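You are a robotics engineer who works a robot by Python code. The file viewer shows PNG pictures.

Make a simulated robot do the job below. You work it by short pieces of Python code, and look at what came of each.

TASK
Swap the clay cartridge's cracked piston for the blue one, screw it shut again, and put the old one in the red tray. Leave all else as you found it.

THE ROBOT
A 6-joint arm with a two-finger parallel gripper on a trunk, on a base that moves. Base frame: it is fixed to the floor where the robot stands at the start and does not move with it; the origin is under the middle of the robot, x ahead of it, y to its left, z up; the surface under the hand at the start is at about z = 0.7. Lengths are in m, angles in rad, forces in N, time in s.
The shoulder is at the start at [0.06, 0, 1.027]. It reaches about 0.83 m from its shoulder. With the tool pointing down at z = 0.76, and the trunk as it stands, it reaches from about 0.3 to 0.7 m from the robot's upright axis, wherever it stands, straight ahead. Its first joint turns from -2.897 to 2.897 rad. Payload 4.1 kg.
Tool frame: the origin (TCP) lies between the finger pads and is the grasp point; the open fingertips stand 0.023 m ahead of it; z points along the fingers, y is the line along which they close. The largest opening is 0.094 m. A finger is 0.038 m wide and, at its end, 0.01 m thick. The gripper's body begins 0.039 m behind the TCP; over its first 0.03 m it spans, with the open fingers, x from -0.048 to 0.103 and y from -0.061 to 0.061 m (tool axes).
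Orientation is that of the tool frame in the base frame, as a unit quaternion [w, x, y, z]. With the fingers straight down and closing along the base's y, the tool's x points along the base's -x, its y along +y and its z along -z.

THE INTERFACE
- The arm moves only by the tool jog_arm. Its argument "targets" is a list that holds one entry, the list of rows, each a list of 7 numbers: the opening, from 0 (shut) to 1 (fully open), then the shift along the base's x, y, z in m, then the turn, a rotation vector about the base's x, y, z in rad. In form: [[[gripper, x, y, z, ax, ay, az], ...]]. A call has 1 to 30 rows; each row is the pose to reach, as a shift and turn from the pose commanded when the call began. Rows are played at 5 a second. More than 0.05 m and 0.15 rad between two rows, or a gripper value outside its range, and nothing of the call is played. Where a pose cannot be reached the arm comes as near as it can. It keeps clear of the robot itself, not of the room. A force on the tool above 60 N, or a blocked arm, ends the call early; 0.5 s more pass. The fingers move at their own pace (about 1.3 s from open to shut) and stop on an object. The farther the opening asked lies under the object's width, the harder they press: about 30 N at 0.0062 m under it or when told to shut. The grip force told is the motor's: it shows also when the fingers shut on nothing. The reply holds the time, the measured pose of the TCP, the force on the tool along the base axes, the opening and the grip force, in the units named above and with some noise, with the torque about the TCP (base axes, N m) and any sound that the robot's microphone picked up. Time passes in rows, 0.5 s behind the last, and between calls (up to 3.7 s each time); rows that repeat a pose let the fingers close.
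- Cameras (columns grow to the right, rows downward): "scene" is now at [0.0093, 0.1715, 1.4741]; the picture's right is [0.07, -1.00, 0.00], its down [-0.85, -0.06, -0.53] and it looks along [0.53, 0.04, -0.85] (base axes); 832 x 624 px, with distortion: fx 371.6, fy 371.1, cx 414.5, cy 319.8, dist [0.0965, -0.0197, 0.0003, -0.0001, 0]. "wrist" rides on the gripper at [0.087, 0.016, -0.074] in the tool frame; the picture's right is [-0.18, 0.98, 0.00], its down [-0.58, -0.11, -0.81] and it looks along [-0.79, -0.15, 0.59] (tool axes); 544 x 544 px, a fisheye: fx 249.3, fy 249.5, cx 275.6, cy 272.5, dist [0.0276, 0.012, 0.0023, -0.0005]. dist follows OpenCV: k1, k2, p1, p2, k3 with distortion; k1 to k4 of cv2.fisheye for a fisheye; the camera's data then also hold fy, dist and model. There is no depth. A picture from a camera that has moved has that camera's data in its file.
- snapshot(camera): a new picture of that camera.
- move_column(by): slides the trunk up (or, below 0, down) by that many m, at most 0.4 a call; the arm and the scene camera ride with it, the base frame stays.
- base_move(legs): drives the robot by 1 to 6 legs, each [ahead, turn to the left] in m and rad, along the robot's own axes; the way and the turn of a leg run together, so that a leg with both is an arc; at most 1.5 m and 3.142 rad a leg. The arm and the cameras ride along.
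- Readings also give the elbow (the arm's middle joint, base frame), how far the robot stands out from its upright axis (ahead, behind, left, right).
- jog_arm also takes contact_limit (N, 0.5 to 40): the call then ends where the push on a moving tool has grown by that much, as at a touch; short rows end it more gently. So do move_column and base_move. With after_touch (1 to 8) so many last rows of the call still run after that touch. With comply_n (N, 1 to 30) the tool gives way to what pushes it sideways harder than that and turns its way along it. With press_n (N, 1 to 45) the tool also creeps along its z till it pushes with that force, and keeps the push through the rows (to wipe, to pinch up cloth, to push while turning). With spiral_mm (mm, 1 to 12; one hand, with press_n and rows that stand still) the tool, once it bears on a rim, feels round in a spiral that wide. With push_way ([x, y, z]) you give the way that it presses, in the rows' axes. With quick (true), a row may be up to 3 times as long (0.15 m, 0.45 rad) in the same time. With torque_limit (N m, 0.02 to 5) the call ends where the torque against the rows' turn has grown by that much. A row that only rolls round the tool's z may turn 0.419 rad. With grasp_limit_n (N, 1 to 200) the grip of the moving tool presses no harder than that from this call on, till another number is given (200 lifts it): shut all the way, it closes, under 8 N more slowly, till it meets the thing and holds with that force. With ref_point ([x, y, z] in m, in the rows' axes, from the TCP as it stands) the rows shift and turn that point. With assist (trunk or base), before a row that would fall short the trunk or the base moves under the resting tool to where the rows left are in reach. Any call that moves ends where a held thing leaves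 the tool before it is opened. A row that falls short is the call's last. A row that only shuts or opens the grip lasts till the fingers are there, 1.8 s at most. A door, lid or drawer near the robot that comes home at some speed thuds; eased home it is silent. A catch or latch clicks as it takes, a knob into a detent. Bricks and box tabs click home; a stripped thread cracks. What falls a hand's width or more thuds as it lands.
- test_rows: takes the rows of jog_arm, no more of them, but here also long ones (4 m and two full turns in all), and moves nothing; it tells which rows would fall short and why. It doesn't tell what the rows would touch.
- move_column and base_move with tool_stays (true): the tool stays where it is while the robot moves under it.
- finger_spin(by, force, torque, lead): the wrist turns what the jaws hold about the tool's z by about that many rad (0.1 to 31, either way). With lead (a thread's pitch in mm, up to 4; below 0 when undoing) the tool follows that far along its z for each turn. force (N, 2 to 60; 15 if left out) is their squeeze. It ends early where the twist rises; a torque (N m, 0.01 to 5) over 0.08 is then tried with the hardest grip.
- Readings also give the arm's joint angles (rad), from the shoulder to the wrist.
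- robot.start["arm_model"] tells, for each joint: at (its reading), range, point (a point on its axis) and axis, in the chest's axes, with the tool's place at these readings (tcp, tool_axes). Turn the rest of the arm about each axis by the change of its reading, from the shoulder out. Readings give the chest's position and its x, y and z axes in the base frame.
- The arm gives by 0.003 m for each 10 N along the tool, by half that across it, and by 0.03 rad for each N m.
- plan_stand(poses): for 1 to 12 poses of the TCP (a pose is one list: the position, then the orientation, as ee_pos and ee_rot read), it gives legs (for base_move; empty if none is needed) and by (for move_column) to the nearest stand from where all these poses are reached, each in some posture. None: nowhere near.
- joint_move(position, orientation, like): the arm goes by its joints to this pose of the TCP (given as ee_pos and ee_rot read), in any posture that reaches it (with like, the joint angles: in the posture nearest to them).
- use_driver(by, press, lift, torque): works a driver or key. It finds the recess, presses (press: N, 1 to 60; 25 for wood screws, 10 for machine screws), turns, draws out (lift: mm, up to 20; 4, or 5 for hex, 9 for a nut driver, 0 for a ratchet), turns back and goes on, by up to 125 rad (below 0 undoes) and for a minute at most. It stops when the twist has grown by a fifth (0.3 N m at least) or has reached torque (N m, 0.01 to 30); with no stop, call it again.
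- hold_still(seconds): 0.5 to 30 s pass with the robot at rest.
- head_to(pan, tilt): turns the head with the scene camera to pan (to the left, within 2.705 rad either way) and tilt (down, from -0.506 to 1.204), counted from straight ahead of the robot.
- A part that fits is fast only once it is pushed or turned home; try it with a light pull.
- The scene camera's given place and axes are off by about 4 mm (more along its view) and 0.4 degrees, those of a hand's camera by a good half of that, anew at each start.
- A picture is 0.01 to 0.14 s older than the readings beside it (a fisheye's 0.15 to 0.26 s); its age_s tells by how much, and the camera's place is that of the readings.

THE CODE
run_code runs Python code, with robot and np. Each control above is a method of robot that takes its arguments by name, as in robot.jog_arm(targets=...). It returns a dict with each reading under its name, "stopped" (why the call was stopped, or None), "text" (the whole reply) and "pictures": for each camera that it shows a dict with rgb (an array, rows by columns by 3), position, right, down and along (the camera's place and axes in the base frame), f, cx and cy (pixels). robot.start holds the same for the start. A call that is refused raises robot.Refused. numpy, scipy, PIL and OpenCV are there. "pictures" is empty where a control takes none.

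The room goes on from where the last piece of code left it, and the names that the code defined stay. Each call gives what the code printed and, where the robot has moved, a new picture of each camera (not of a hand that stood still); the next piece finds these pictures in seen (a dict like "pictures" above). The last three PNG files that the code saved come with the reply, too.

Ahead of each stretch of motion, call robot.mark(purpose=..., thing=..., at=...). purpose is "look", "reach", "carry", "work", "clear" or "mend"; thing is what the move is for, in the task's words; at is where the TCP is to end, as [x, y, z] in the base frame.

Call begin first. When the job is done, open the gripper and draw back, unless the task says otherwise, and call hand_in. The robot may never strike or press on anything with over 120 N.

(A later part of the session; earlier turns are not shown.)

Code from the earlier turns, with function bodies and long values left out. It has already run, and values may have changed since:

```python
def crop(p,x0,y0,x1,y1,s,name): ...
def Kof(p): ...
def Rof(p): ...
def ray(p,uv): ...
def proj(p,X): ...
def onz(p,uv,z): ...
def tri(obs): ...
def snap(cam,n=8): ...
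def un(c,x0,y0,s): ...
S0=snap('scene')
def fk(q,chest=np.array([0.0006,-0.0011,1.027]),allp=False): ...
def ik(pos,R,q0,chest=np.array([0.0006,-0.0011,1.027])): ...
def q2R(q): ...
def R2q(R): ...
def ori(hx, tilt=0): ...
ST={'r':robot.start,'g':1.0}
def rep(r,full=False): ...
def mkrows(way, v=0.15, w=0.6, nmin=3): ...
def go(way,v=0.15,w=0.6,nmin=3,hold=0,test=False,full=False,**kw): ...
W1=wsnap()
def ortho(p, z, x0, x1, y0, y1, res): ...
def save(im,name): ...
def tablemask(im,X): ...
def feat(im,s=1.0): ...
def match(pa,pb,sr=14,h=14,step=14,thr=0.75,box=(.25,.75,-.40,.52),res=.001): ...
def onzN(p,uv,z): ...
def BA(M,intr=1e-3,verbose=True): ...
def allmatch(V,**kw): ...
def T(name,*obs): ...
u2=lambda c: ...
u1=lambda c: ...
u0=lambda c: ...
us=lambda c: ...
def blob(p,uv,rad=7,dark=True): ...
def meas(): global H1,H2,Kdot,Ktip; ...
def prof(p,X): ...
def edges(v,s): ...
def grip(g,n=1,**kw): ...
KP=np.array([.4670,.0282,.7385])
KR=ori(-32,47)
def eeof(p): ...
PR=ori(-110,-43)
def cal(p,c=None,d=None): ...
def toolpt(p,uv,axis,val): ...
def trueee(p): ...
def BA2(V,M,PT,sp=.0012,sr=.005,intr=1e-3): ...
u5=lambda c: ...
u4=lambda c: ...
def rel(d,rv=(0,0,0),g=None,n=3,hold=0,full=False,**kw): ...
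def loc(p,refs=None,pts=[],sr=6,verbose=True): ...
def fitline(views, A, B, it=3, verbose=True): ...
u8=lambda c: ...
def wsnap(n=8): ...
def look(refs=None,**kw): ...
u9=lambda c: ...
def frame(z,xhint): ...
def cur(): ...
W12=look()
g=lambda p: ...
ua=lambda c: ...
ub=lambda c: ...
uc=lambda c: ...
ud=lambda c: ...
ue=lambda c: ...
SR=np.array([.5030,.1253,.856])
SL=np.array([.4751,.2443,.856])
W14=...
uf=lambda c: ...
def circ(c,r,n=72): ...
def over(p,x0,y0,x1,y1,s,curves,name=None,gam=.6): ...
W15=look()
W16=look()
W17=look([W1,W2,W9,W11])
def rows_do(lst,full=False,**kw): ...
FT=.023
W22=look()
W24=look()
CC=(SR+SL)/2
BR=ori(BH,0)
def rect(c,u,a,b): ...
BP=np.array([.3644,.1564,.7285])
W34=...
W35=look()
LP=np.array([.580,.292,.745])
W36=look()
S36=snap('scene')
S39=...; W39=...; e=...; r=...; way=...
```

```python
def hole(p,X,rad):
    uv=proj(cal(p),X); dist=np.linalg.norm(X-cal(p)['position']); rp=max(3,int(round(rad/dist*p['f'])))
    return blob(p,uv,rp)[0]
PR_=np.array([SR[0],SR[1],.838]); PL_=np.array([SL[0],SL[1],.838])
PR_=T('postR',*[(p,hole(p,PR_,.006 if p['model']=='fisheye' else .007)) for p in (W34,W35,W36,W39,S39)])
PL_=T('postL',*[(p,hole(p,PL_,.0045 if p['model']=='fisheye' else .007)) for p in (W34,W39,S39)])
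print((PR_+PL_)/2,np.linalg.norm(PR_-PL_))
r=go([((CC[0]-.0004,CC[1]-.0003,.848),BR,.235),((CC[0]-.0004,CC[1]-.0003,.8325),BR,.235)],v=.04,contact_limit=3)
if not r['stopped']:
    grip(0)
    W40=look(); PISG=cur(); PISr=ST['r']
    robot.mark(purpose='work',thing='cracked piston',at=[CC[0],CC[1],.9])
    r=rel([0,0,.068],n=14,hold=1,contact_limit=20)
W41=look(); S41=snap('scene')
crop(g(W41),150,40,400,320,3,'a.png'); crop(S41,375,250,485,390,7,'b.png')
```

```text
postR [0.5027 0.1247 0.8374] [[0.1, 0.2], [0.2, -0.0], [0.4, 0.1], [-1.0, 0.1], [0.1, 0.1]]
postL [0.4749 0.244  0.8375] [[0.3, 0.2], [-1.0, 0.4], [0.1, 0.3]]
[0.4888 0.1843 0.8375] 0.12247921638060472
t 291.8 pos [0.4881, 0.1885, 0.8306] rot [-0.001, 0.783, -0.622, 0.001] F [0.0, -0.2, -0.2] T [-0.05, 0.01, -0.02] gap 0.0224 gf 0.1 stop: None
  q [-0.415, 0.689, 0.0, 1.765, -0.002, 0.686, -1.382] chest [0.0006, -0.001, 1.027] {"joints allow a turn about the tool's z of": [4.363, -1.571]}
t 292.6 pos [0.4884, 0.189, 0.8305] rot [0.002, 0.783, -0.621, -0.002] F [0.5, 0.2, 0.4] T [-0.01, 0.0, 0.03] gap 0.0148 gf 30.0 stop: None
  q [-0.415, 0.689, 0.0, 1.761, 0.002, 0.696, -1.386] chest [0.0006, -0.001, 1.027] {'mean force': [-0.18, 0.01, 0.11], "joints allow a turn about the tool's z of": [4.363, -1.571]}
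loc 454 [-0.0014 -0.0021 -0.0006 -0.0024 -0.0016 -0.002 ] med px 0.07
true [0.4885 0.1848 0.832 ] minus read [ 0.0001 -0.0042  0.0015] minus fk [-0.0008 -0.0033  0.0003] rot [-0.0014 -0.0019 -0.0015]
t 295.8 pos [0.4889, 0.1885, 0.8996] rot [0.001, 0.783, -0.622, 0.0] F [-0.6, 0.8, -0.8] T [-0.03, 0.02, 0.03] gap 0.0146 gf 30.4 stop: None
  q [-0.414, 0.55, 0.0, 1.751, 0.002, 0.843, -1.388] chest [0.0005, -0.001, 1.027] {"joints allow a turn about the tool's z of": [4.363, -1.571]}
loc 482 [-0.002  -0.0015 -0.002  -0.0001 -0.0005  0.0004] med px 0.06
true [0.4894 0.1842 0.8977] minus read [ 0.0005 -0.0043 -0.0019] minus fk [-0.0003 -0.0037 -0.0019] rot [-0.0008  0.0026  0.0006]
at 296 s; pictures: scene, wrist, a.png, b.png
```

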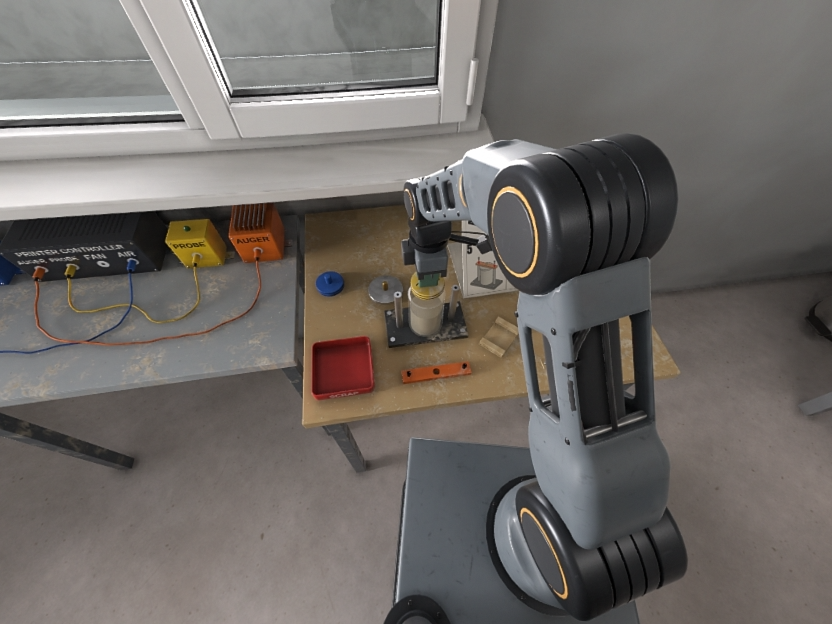

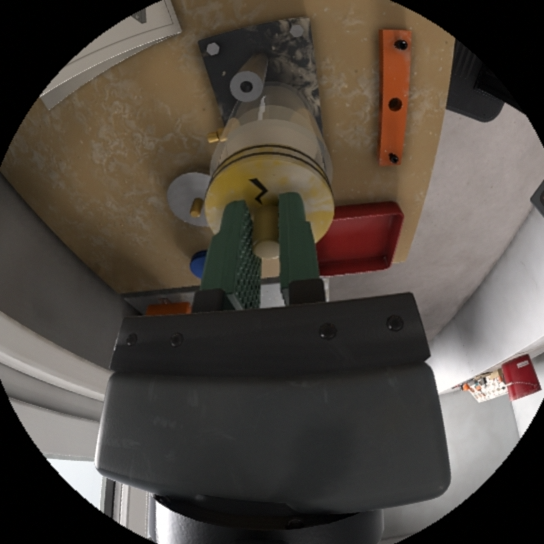

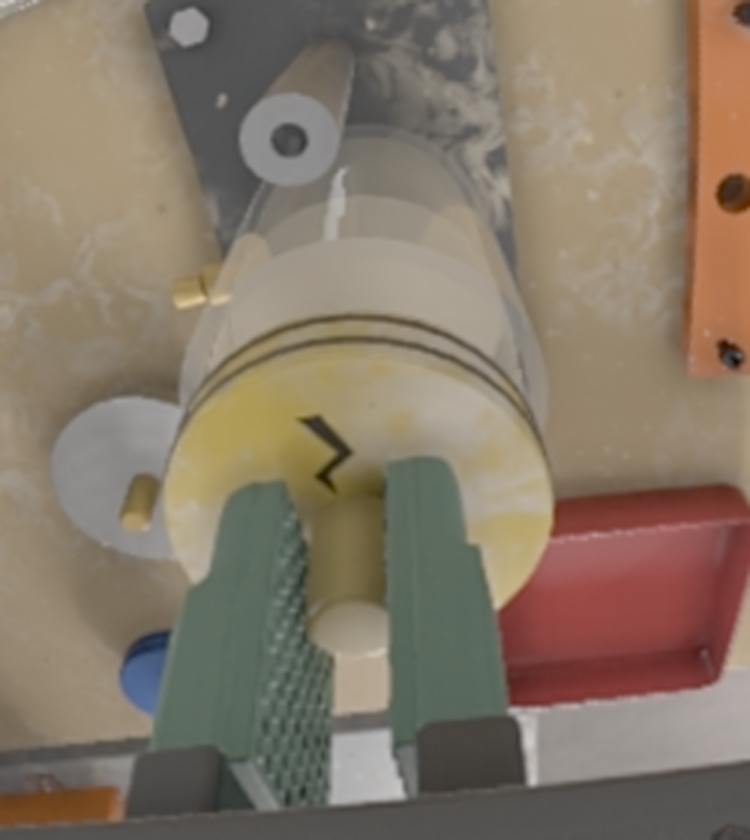

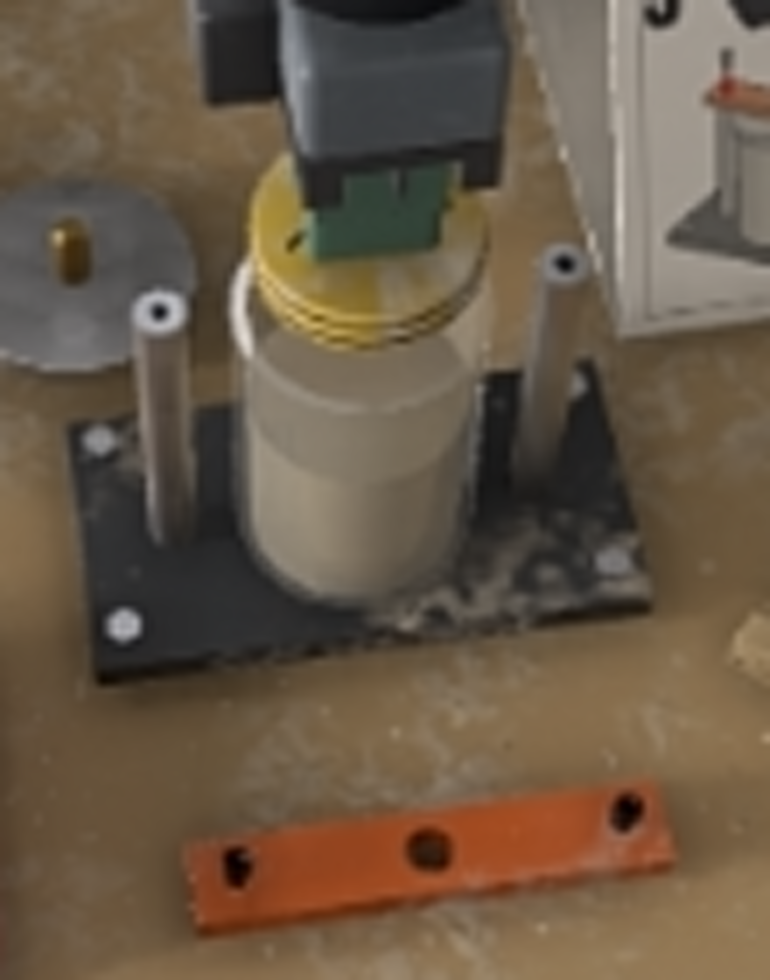

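```python
cs=[onz(cal(S0),ud(c),.73) for c in [(84,615),(484,563),(520,928),(84,987)]]; TC=np.mean(cs,0); print(np.array(cs),TC)
e,R=cur()
robot.mark(purpose='carry',thing='cracked piston to the red tray',at=[TC[0],TC[1],.751])
way=[(e+[-.04,.02,.006],BR,0),((TC[0]+.015,TC[1]-.03,.87),BR,0),((TC[0],TC[1]+.003,.81),BR,0),((TC[0],TC[1]+.004,.764),BR,0)]
r=go(way,v=.13)
r=rel([0,0,-.02],n=8,contact_limit=3)
W42=wsnap()
if r['stopped']:
    robot.mark(purpose='clear',thing='cracked piston',at=[TC[0],TC[1],.82])
    grip(.32)
print(robot.plan_stand(poses=[[.586,.436,.748]+R2q(BR),[.586,.436,.86]+R2q(BR),[.489,.188,.9]+R2q(BR)])['text'])
q=np.array(ST['r']['joint angles'])
for dx in (.06,.07,.08,.09,.1):
    ch=np.array([0.0006+dx,-0.0011,1.027]); o=[]
    for P,RR,q0 in [((.586,.438,.748),BR,[-.7,1.3,0,.7,0,1.1,-1.1]),(KP,KR,[-.32,.89,0,2.2,-2.2,.8,0]),((.406,-.119,.775),ori(-180,-9),[.32,.6,0,2.25,0,.12,-.3]),((.409,-.139,.766),PR,[.69,.85,0,1.97,.97,.9,-2.76]),(BP,BR,[-.48,.76,0,2.19,0,.2,-1.3])]:
        qq=ik(np.array(P),RR,q0,ch); print(dx,qq.round(2),np.linalg.norm(fk(qq,ch)[0]-P).round(4))
```

```text
[[0.4045 0.4323 0.73  ]
 [0.4336 0.3089 0.73  ]
 [0.3104 0.2796 0.73  ]
 [0.2828 0.4033 0.73  ]] [0.3578 0.356  0.73  ]
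t 299.0 pos [0.3569, 0.3642, 0.7657] rot [0.001, 0.783, -0.622, -0.001] F [-0.9, -0.4, -1.0] T [0.01, -0.03, 0.02] gap 0.0146 gf 30.6 stop: None
  q [-0.885, 0.85, 0.0, 1.719, 0.005, 0.576, -0.918] chest [0.0006, -0.0009, 1.027] {"joints allow a turn about the tool's z of": [3.84, -2.094]}
t 301.1 pos [0.3568, 0.3646, 0.7511] rot [0.001, 0.783, -0.622, -0.001] F [0.0, -0.8, 0.9] T [0.0, 0.01, 0.02] gap 0.0146 gf 30.1 stop: stopped in row 8: the force on the tool changed by as much as was asked; the commanded pose now lies on the row's line, as far along as the tool got
  q [-0.885, 0.887, 0.0, 1.707, 0.005, 0.55, -0.918] chest [0.0006, -0.001, 1.027] {"joints allow a turn about the tool's z of": [3.84, -2.094], 'stopped in row 8': "the force on the tool changed by as much as was asked; the commanded pose now lies on the row's line, as far along as the tool got"}
t 301.9 pos [0.3566, 0.3646, 0.7511] rot [0.0, 0.783, -0.622, 0.0] F [0.1, -0.7, -0.1] T [-0.04, 0.02, -0.02] gap 0.0298 gf 0.1 stop: None
  q [-0.887, 0.885, 0.0, 1.71, -0.002, 0.545, -0.911] chest [0.0006, -0.0009, 1.027] {'mean force': [0.2, -0.1, 0.64], "joints allow a turn about the tool's z of": [3.84, -2.094]}
legs: [[0.0, 0.464], [0.1677, 0.0], [0.0, -0.464]]
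by: 0.0
0.06 [-0.76  1.48  0.    0.48 -0.    1.18 -1.04] 0.0
0.06 [-0.39  0.88  0.    2.39 -2.28  0.9   0.13] 0.0
0.06 [ 0.43  0.54  0.    2.43  1.23  0.07 -1.65] 0.0
0.06 [ 0.79  0.8   0.    2.14  0.96  0.85 -2.9 ] 0.0
0.06 [-0.57  0.71  0.    2.36 -0.    0.07 -1.23] 0.0
0.07 [-0.77  1.41  0.    0.61 -0.    1.12 -1.03] 0.0
0.07 [-0.41  0.88  0.    2.42 -2.28  0.92  0.16] 0.0
0.07 [ 0.44  0.53  0.    2.46  1.51  0.07 -1.95] 0.0
0.07 [ 0.81  0.79  0.    2.16  0.95  0.85 -2.92] 0.0
0.07 [-0.59  0.71  0.    2.39 -0.    0.04 -1.21] 0.0
0.08 [-0.78  1.36  0.    0.71 -0.    1.07 -1.02] 0.0
0.08 [-0.42  0.88  0.    2.44 -2.28  0.93  0.19] 0.0
0.08 [ 0.46  0.52  0.    2.49  1.79  0.07 -2.25] 0.0
0.08 [ 0.84  0.79  0.    2.19  0.94  0.84 -2.94] 0.0
0.08 [-0.61  0.7   0.    2.41 -0.    0.02 -1.18] 0.0
0.09 [-0.79  1.32  0.    0.79 -0.    1.03 -1.01] 0.0
0.09 [-0.44  0.89  0.    2.47 -2.28  0.95  0.22] 0.0
0.09 [ 0.48  0.51  0.    2.52  2.02  0.08 -2.5 ] 0.0
0.09 [ 0.86  0.78  0.    2.21  0.94  0.83 -2.96] 0.0
0.09 [-0.63  0.7   0.    2.44 -0.02  0.   -1.14] 0.0
0.1 [-0.8   1.29  0.    0.87 -0.    0.99 -1.  ] 0.0
0.1 [-0.46  0.89  0.    2.49 -2.28  0.96  0.25] 0.0
0.1 [ 0.5   0.51  0.    2.55 -0.94 -0.09  0.45] 0.0
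0.1 [ 0.88  0.78  0.    2.23  0.93  0.83 -2.98] 0.0
0.1 [-0.66  0.7   0.    2.46  0.   -0.02 -1.15] 0.0
at 302 s; pictures: scene, wrist
```

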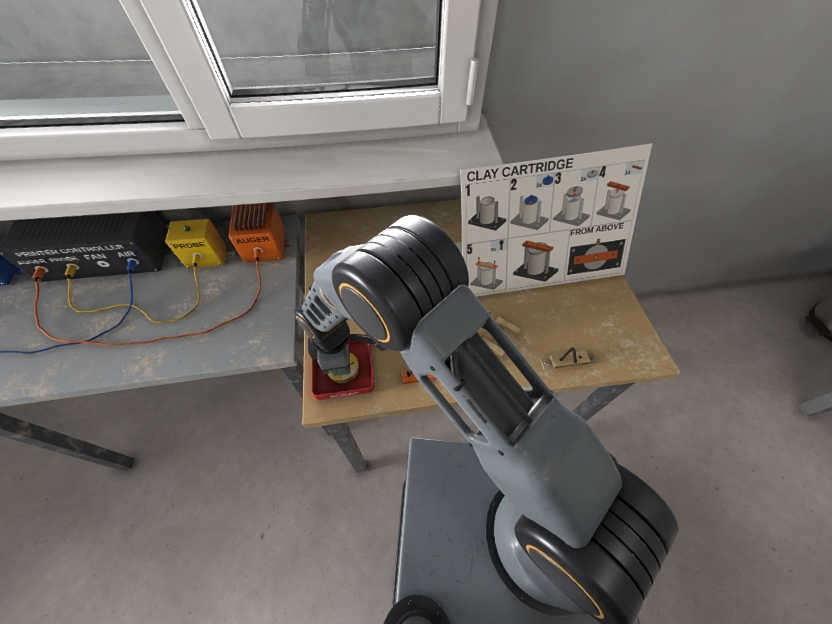

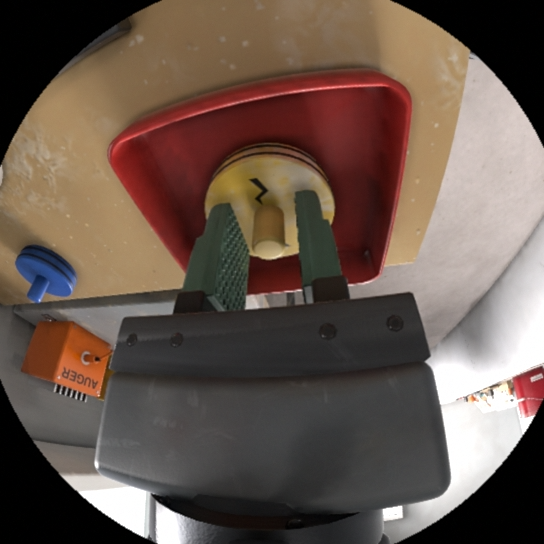

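```python
print('leg',onz(cal(S0),(362,470),0),onz(cal(S0),(553,441),0))
T('plate corner',(W14,(367,291)),(S0,(411,438)))
T('plate corner R',(W14,(519,221)),(W22,(500,285)))
for z in (.8,.83,.86): print(onz(cal(S0),(411,438),z),onz(cal(S0),(540,449),z),proj(cal(W14),onz(cal(S0),(411,438),z)))
crop(g(W14),330,100,544,400,4,'a.png'); crop(g(W22),330,180,544,400,4,'b.png')
BK=T('blue knob top',(W12,ub((848,762))),(S0,ud((193,148))),(W14,un((124,693),70,50,4)))
```

```text
leg [0.2792 0.3842 0.    ] [ 0.4441 -0.3214  0.    ]
plate corner [0.1963 0.1873 0.7916] [[-2.4, 0.9], [2.4, 1.0]]
plate corner R [ 0.2319 -0.0849  0.8128] [[0.8, -1.1], [-1.0, 0.9]]
[0.1954 0.1914 0.8   ] [ 0.1972 -0.0282  0.8   ] [363.5692 297.0818]
[0.1875 0.1905 0.83  ] [ 0.1892 -0.0192  0.83  ] [369.0599 313.7471]
[0.1796 0.1896 0.86  ] [ 0.1812 -0.0101  0.86  ] [374.4971 330.9857]
blue knob top [0.5877 0.4342 0.739 ] [[-0.7, -0.0], [-0.1, 0.1], [-0.2, 0.5]]
at 302 s; pictures: a.png, b.png
```

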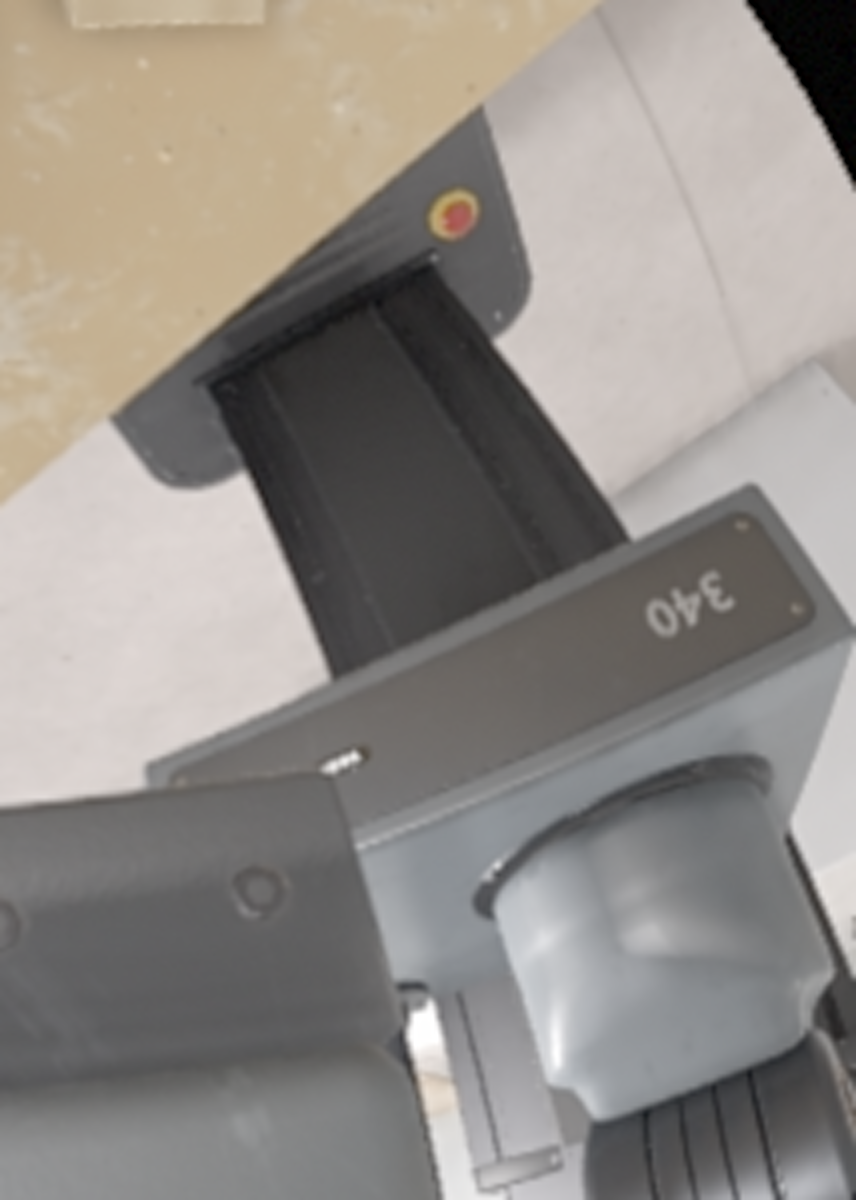

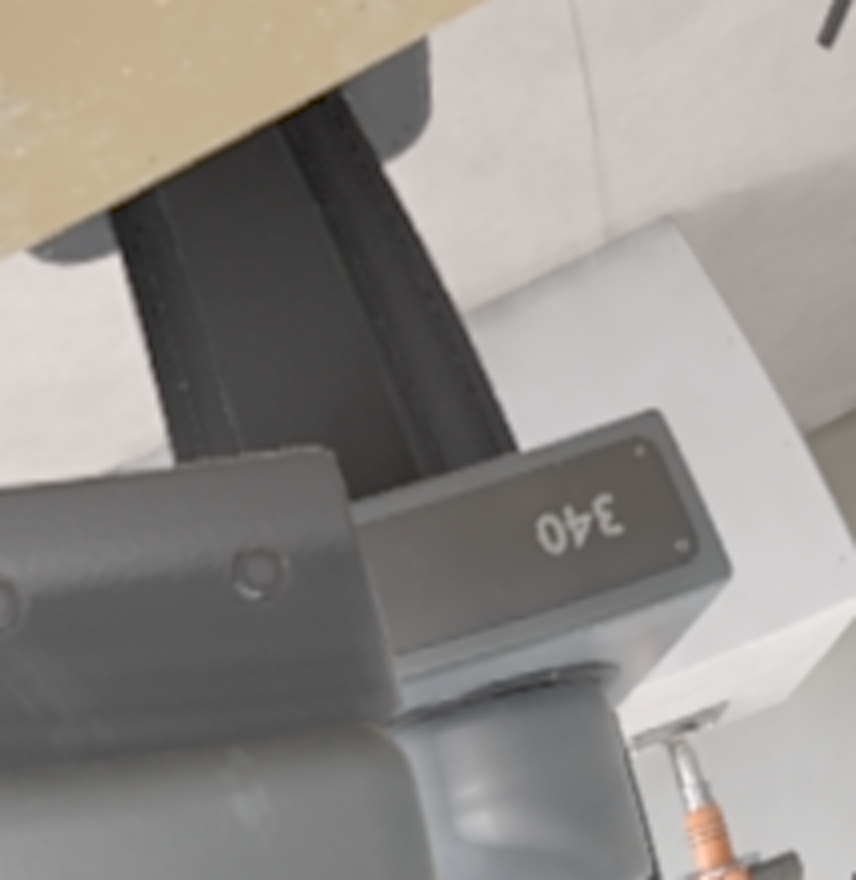

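```python
e,R=cur(); BK=np.array([.5868,.4335,.740])
robot.mark(purpose='reach',thing='blue piston',at=[BK[0],BK[1],.748])
r=go([(e+[0,0,.04],BR,.32),((.42,.40,.80),BR,.32),((BK[0]-.09,BK[1]+.005,.785),BR,.32)],v=.13)
r=rep(robot.base_move(legs=[[.09,0]]),True)
W43=look([S0,W12,W14,W15,W24,W16],sr=14); e,R=cur(); print(e-BK)
over(W43,150,40,400,320,4,[circ(BK,.0075),circ([BK[0],BK[1],.716],.035),circ([BK[0],BK[1],.70],.035)],'a.png')
```

```text
t 304.3 pos [0.496, 0.4392, 0.7838] rot [0.0, 0.783, -0.622, 0.001] F [0.4, 0.3, 0.0] T [-0.01, 0.02, 0.01] gap 0.0298 gf 0.1 stop: None
  q [-0.789, 1.241, 0.0, 0.841, 0.0, 1.061, -1.011] chest [0.0007, -0.0009, 1.027] {"joints allow a turn about the tool's z of": [4.014, -1.92]}
time_s: 305.6
ee_pos: [0.5877, 0.4371, 0.783]
ee_rot: [0.0, 0.782, -0.623, 0.0]
ft_force: [-0.2, -0.1, -0.4]
torque: [0.03, -0.01, -0.03]
finger_gap: 0.0298
gripper_force: 0.0
joint angles: [-0.789, 1.239, 0.0, 0.845, 0.0, 1.058, -1.011]
elbow: [0.3654, 0.217, 1.0938]
trunk travel left (down, up): [-0.457, 0.133]
robot x, y, heading: [0.0871, 0.0021, -0.001]
stands out: [0.55, 0.255, 0.493, 0.268]
chest position: [0.0907, 0.0005, 1.026]
chest axes: [[1.0, -0.0009, -0.0003], [0.0009, 1.0, -0.0002], [0.0003, 0.0002, 1.0]]
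head pan, tilt: [0.072, 1.012]
loc 457 [-0.0027 -0.0066  0.0005 -0.0001 -0.0004  0.001 ] med px 0.19
true [0.5855 0.4307 0.7851] minus read [-0.0022 -0.0064  0.0021] minus fk [-0.0008 -0.0085  0.0024] rot [0.0008 0.0001 0.0023]
[-0.0013 -0.0028  0.0451]
at 306 s; pictures: scene, wrist, a.png
```

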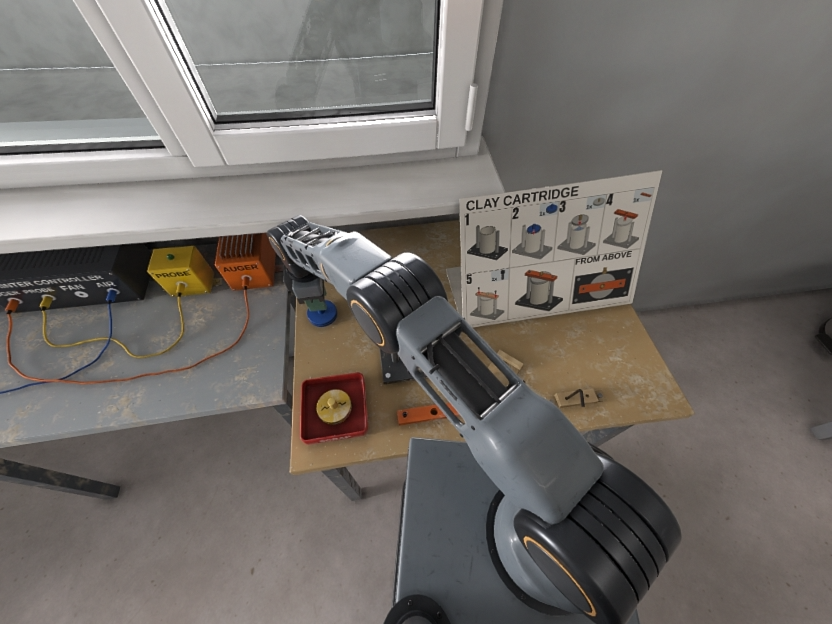

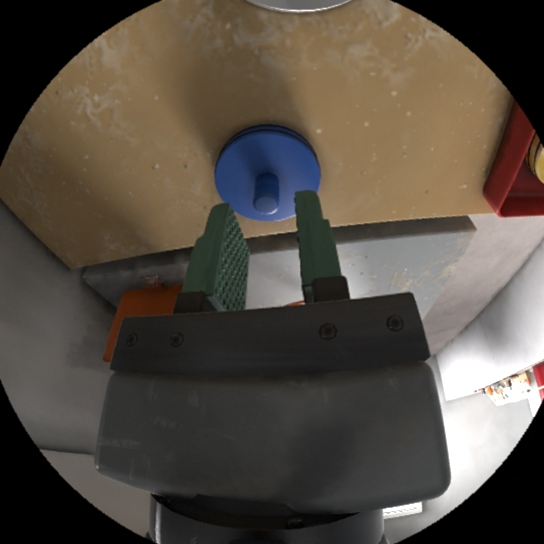

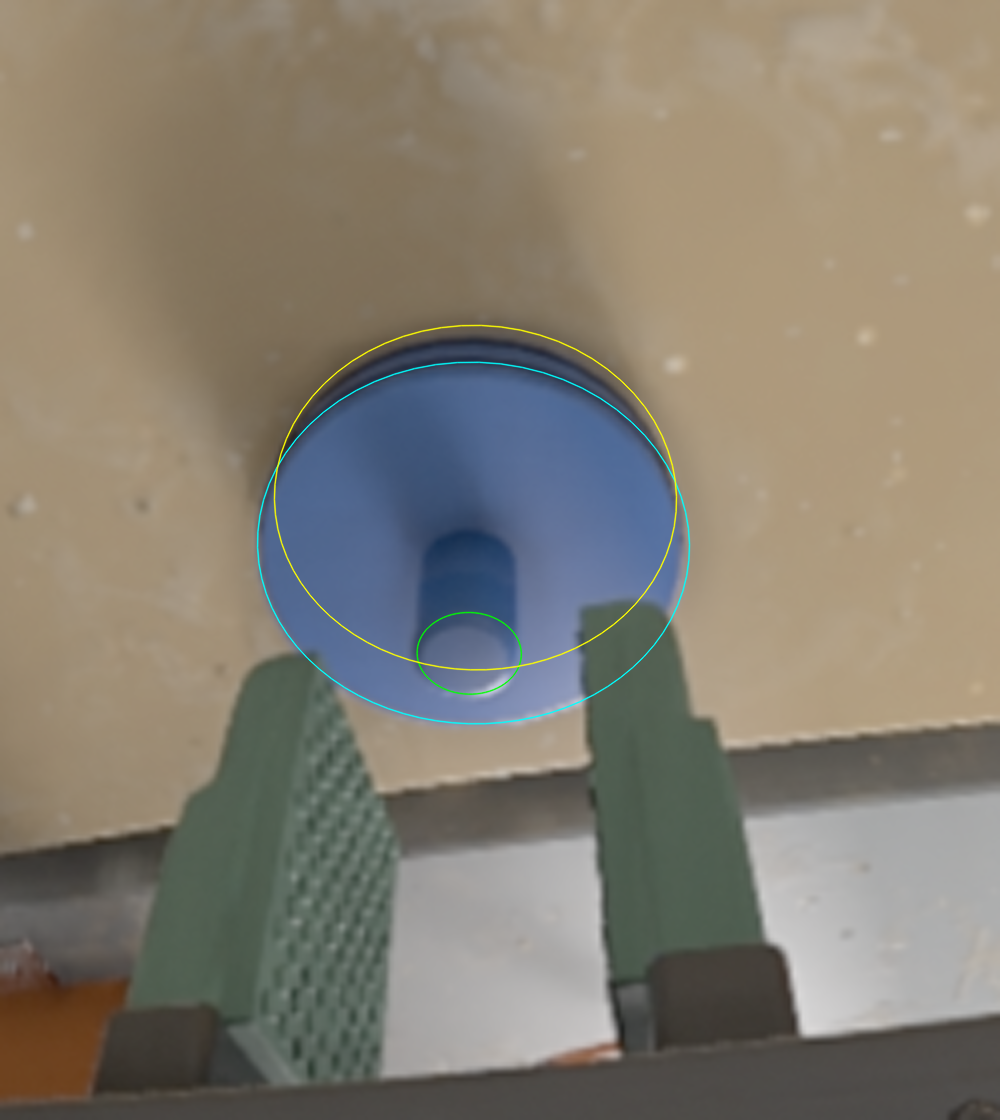

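```python
r=go([((.5870,.4342,.768),BR,.3),((.5870,.4343,.7495),BR,.27)],v=.05,contact_limit=4)
grip(0)
W44=look([S0,W12,W14,W15,W24,W16,W43],sr=14); e,R=cur(); print(e-BK,R[:,2])
def ov_t(p,cs):
    e,R=trueee(p); return over(p,190,130,350,280,4,[e+circ([0,0,z],rad)@R.T for z,rad in cs])
cs=[(.008,.0075),(.032,.0345),(.048,.0345)]
save(np.hstack([ov_t(W41,cs),ov_t(W44,cs)]),'a.png')
```

```text
t 307.7 pos [0.5886, 0.4425, 0.7472] rot [0.0, 0.783, -0.622, 0.001] F [-0.2, -0.1, 0.0] T [-0.01, 0.03, -0.03] gap 0.0265 gf 0.1 stop: None
  q [-0.792, 1.344, 0.0, 0.75, -0.002, 1.049, -1.007] chest [0.0902, 0.0006, 1.026] {"joints allow a turn about the tool's z of": [4.014, -1.92]}
t 308.4 pos [0.5885, 0.4422, 0.7471] rot [0.0, 0.783, -0.622, 0.001] F [0.2, -0.8, 0.1] T [-0.01, 0.0, 0.02] gap 0.0147 gf 30.0 stop: None
  q [-0.792, 1.342, 0.0, 0.752, -0.002, 1.049, -1.007] chest [0.0902, 0.0005, 1.026] {'mean force': [-0.06, -0.27, 0.05], "joints allow a turn about the tool's z of": [4.014, -1.92]}
loc 500 [-0.0012 -0.0055  0.0002  0.0015 -0.0006 -0.0001] med px 0.16
true [0.5871 0.4347 0.7494] minus read [-0.0014 -0.0075  0.0023] minus fk [-0.0003 -0.0083  0.0017] rot [ 0.0002  0.0027 -0.0004]
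[0.0003 0.0012 0.0094] [-0.0011 -0.001  -1.    ]
at 308 s; pictures: scene, wrist, a.png
```

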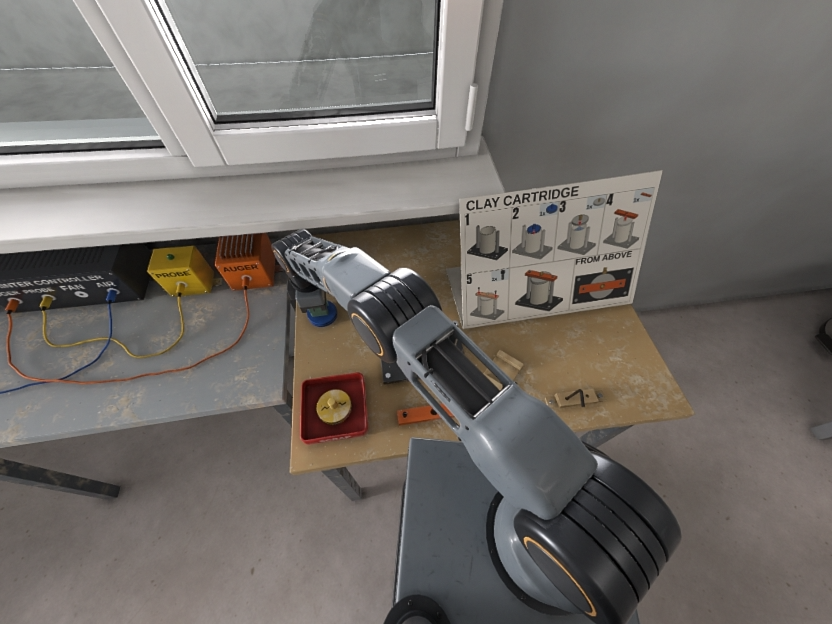

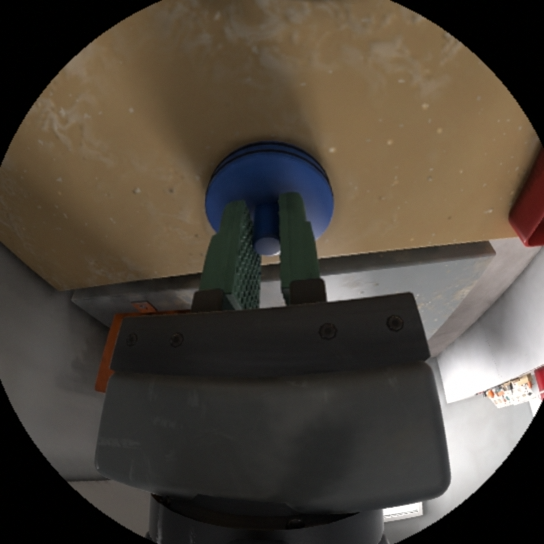

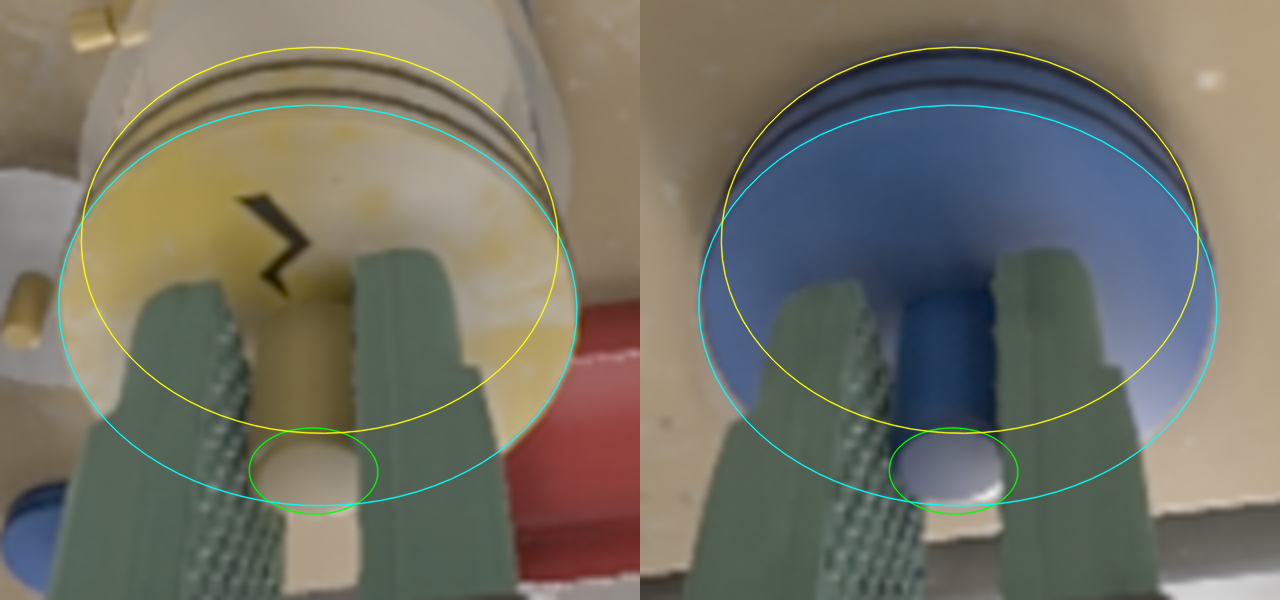

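```python
e,R=cur()
robot.mark(purpose='carry',thing='blue piston into the cartridge',at=[CC[0],CC[1],.833])
r=go([(e+[0,0,.025],BR,0),(e+[-.004,-.025,.08],BR,0)],v=.12)
r=rep(robot.base_move(legs=[[-.09,0]]))
r=go([((.492,.32,.905),BR,0),((CC[0],CC[1]+.025,.912),BR,0),((CC[0],CC[1]+.0033,.89),BR,0)],v=.12)
REF=[S0,W1,W12,W14,W15,W17]
W45=look(sr=10); e,R=cur(); S45=snap('scene'); print(e-PISG[0],R[:,2],PISG[1][:,2])
for p in (W40,W41,W45): print(hole(p,PR_,.006)-proj(cal(p),PR_), (onz(cal(p),hole(p,PR_,.006),PR_[2])-trueee(p)[0]))
save(np.hstack([over(p,180,50,360,280,3.5,[circ([.4888,.1843,.83],.04),circ([.4888,.1843,.83],.036),circ(PR_,.008)]) for p in (W41,W45)]),'a.png')
crop(S45,375,250,485,390,7,'b.png')
```

```text
t 310.1 pos [0.5843, 0.4169, 0.8281] rot [0.0, 0.786, -0.619, 0.001] F [-0.3, -0.5, -0.4] T [-0.01, 0.02, 0.02] gap 0.0147 gf 29.8 stop: None
  q [-0.766, 1.075, 0.0, 1.021, 0.0, 1.044, -1.04] chest [0.0902, 0.0006, 1.026] {"joints allow a turn about the tool's z of": [4.014, -1.92]}
t 311.2 pos [0.4944, 0.417, 0.8278] rot [0.0, 0.785, -0.619, 0.001] F [-0.8, -0.5, -1.1] T [-0.01, 0.03, 0.0] gap 0.0147 gf 29.8 stop: None
  q [-0.766, 1.077, 0.0, 1.019, 0.0, 1.045, -1.04] chest [0.0, 0.0008, 1.0266] {}
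t 314.5 pos [0.4885, 0.1864, 0.8888] rot [0.0, 0.785, -0.619, 0.001] F [0.3, -0.6, -0.5] T [-0.02, 0.01, -0.01] gap 0.0147 gf 30.2 stop: None
  q [-0.414, 0.564, 0.0, 1.763, 0.0, 0.815, -1.395] chest [-0.0004, 0.0007, 1.0266] {"joints allow a turn about the tool's z of": [4.363, -1.571]}
loc 477 [-0.0012 -0.0021  0.0012 -0.0007  0.0005 -0.0002] med px 0.06
true [0.4884 0.1833 0.8904] minus read [-0.0001 -0.0031  0.0016] minus fk [ 0.0009 -0.0054  0.001 ] rot [0.0003 0.0014 0.0012]
[-0.0001 -0.0015  0.0584] [ 0.0001 -0.001  -1.    ] [-0.0037 -0.0021 -1.    ]
[1.8674 0.1829] [ 0.0137 -0.0601  0.0054]
[0.5357 0.1471] [ 0.013  -0.0595 -0.0603]
[ 0.6895 -0.424 ] [ 0.0139 -0.0589 -0.053 ]
at 314 s; pictures: scene, wrist, a.png, b.png
```

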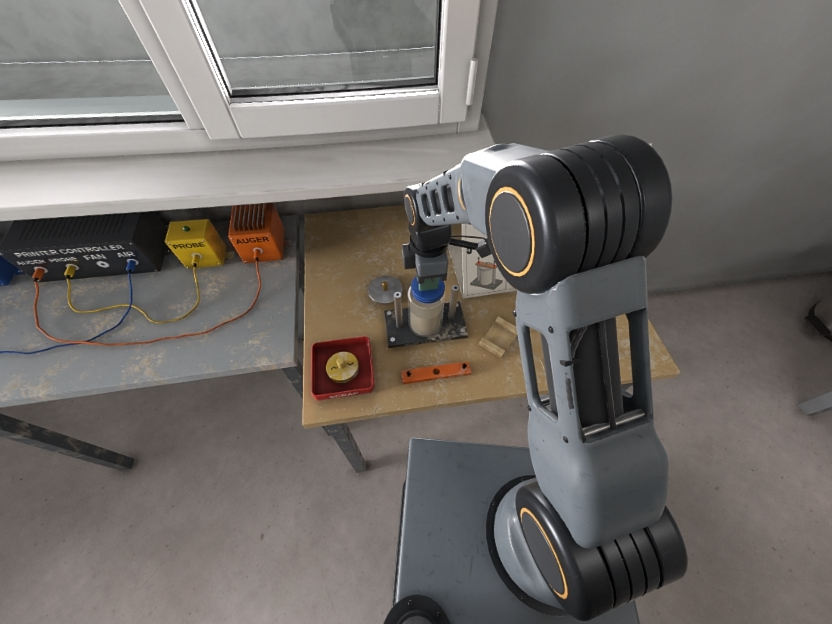

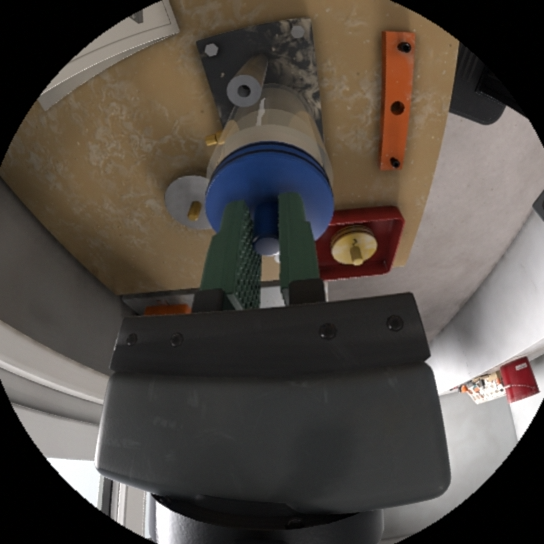

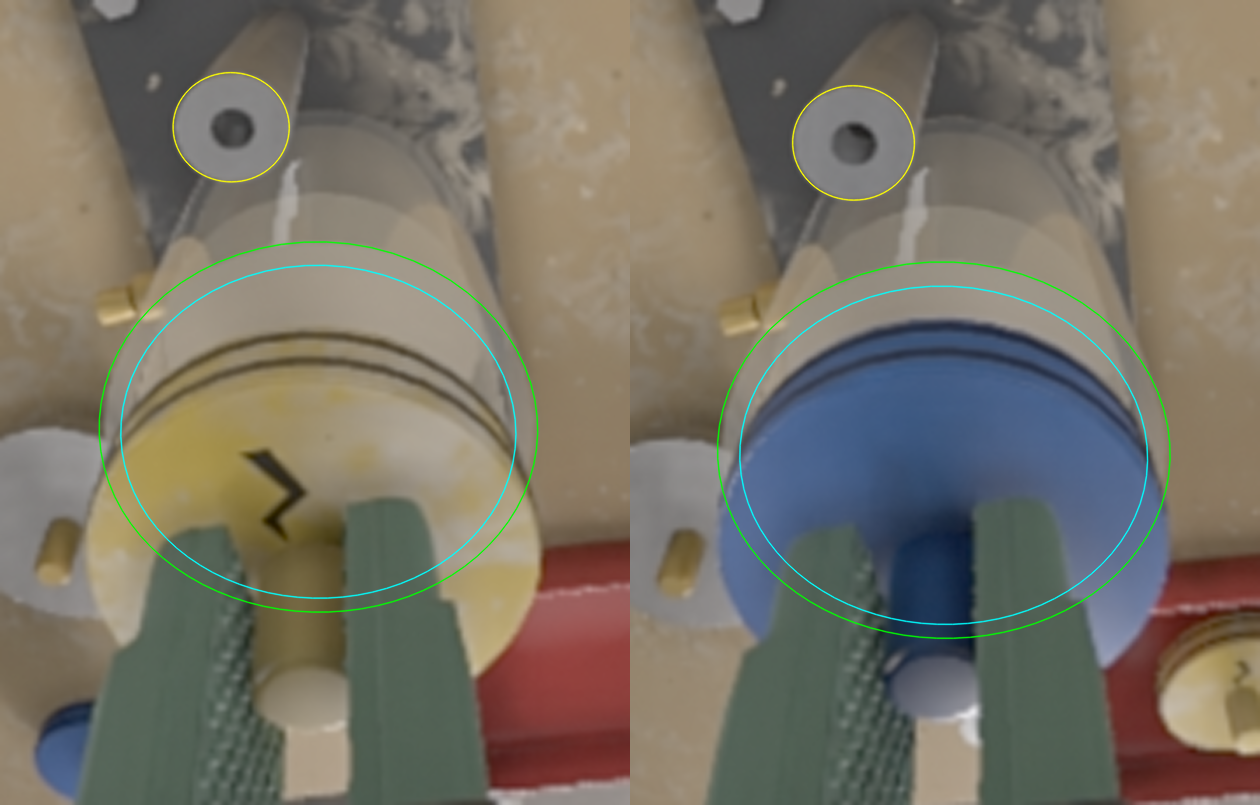

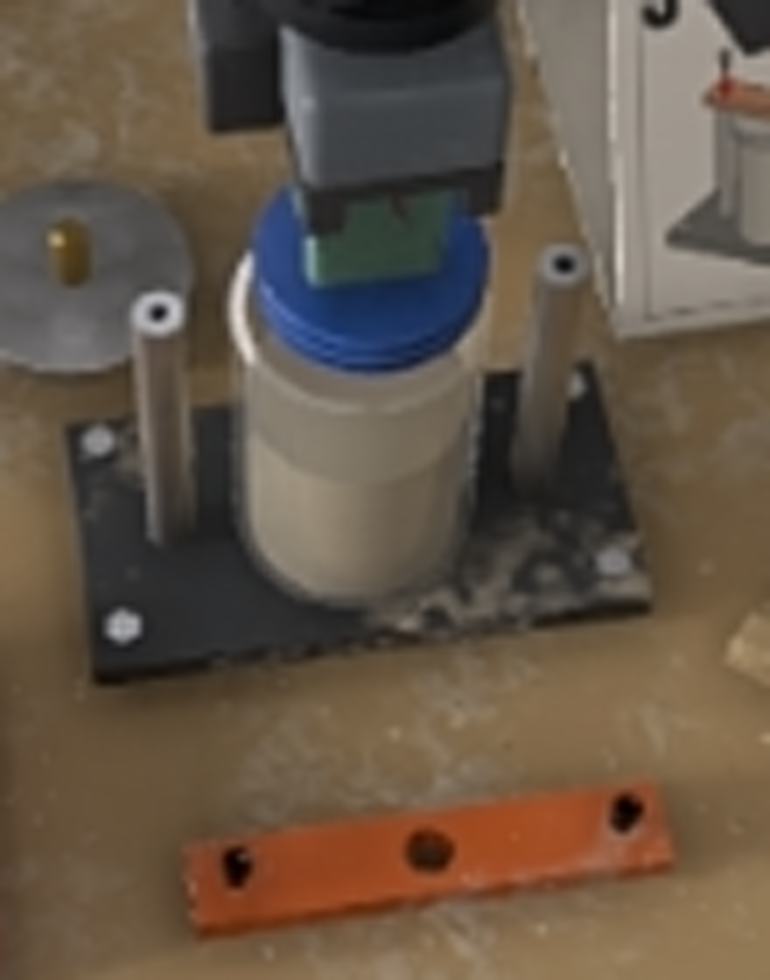

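```python
r=rows_do([[0,.0003,.0012,-.002]]+[[0,.0004,.0013,z] for z in np.linspace(-.005,-.062,16)],contact_limit=7)
W46=look(); e,R=cur(); S46=snap('scene'); print(e-PISG[0])
save(np.hstack([over(p,180,50,360,280,3.5,[]) for p in (W40,W46)]),'a.png')
crop(S46,375,250,485,390,7,'b.png')
```

```text
t 318.6 pos [0.4886, 0.19, 0.8331] rot [0.001, 0.785, -0.619, 0.001] F [-0.5, -0.4, 2.2] T [-0.01, 0.0, 0.02] gap 0.0147 gf 30.0 stop: stopped in row 17: the force on the tool changed by as much as was asked; the commanded pose now lies on the row's line, as far along as the tool got
  q [-0.417, 0.684, 0.0, 1.763, -0.002, 0.695, -1.389] chest [-0.0005, 0.0007, 1.0266] {"joints allow a turn about the tool's z of": [4.363, -1.571], 'stopped in row 17': "the force on the tool changed by as much as was asked; the commanded pose now lies on the row's line, as far along as the tool got"}
loc 463 [-0.0007 -0.003   0.0007 -0.0014 -0.0015  0.0004] med px 0.06
true [0.4888 0.1851 0.8336] minus read [ 0.0002 -0.0049  0.0005] minus fk [ 0.0005 -0.0052  0.0005] rot [ 0.0006 -0.0007  0.0002]
[0.0003 0.0003 0.0016]
at 319 s; pictures: scene, wrist, a.png, b.png
```

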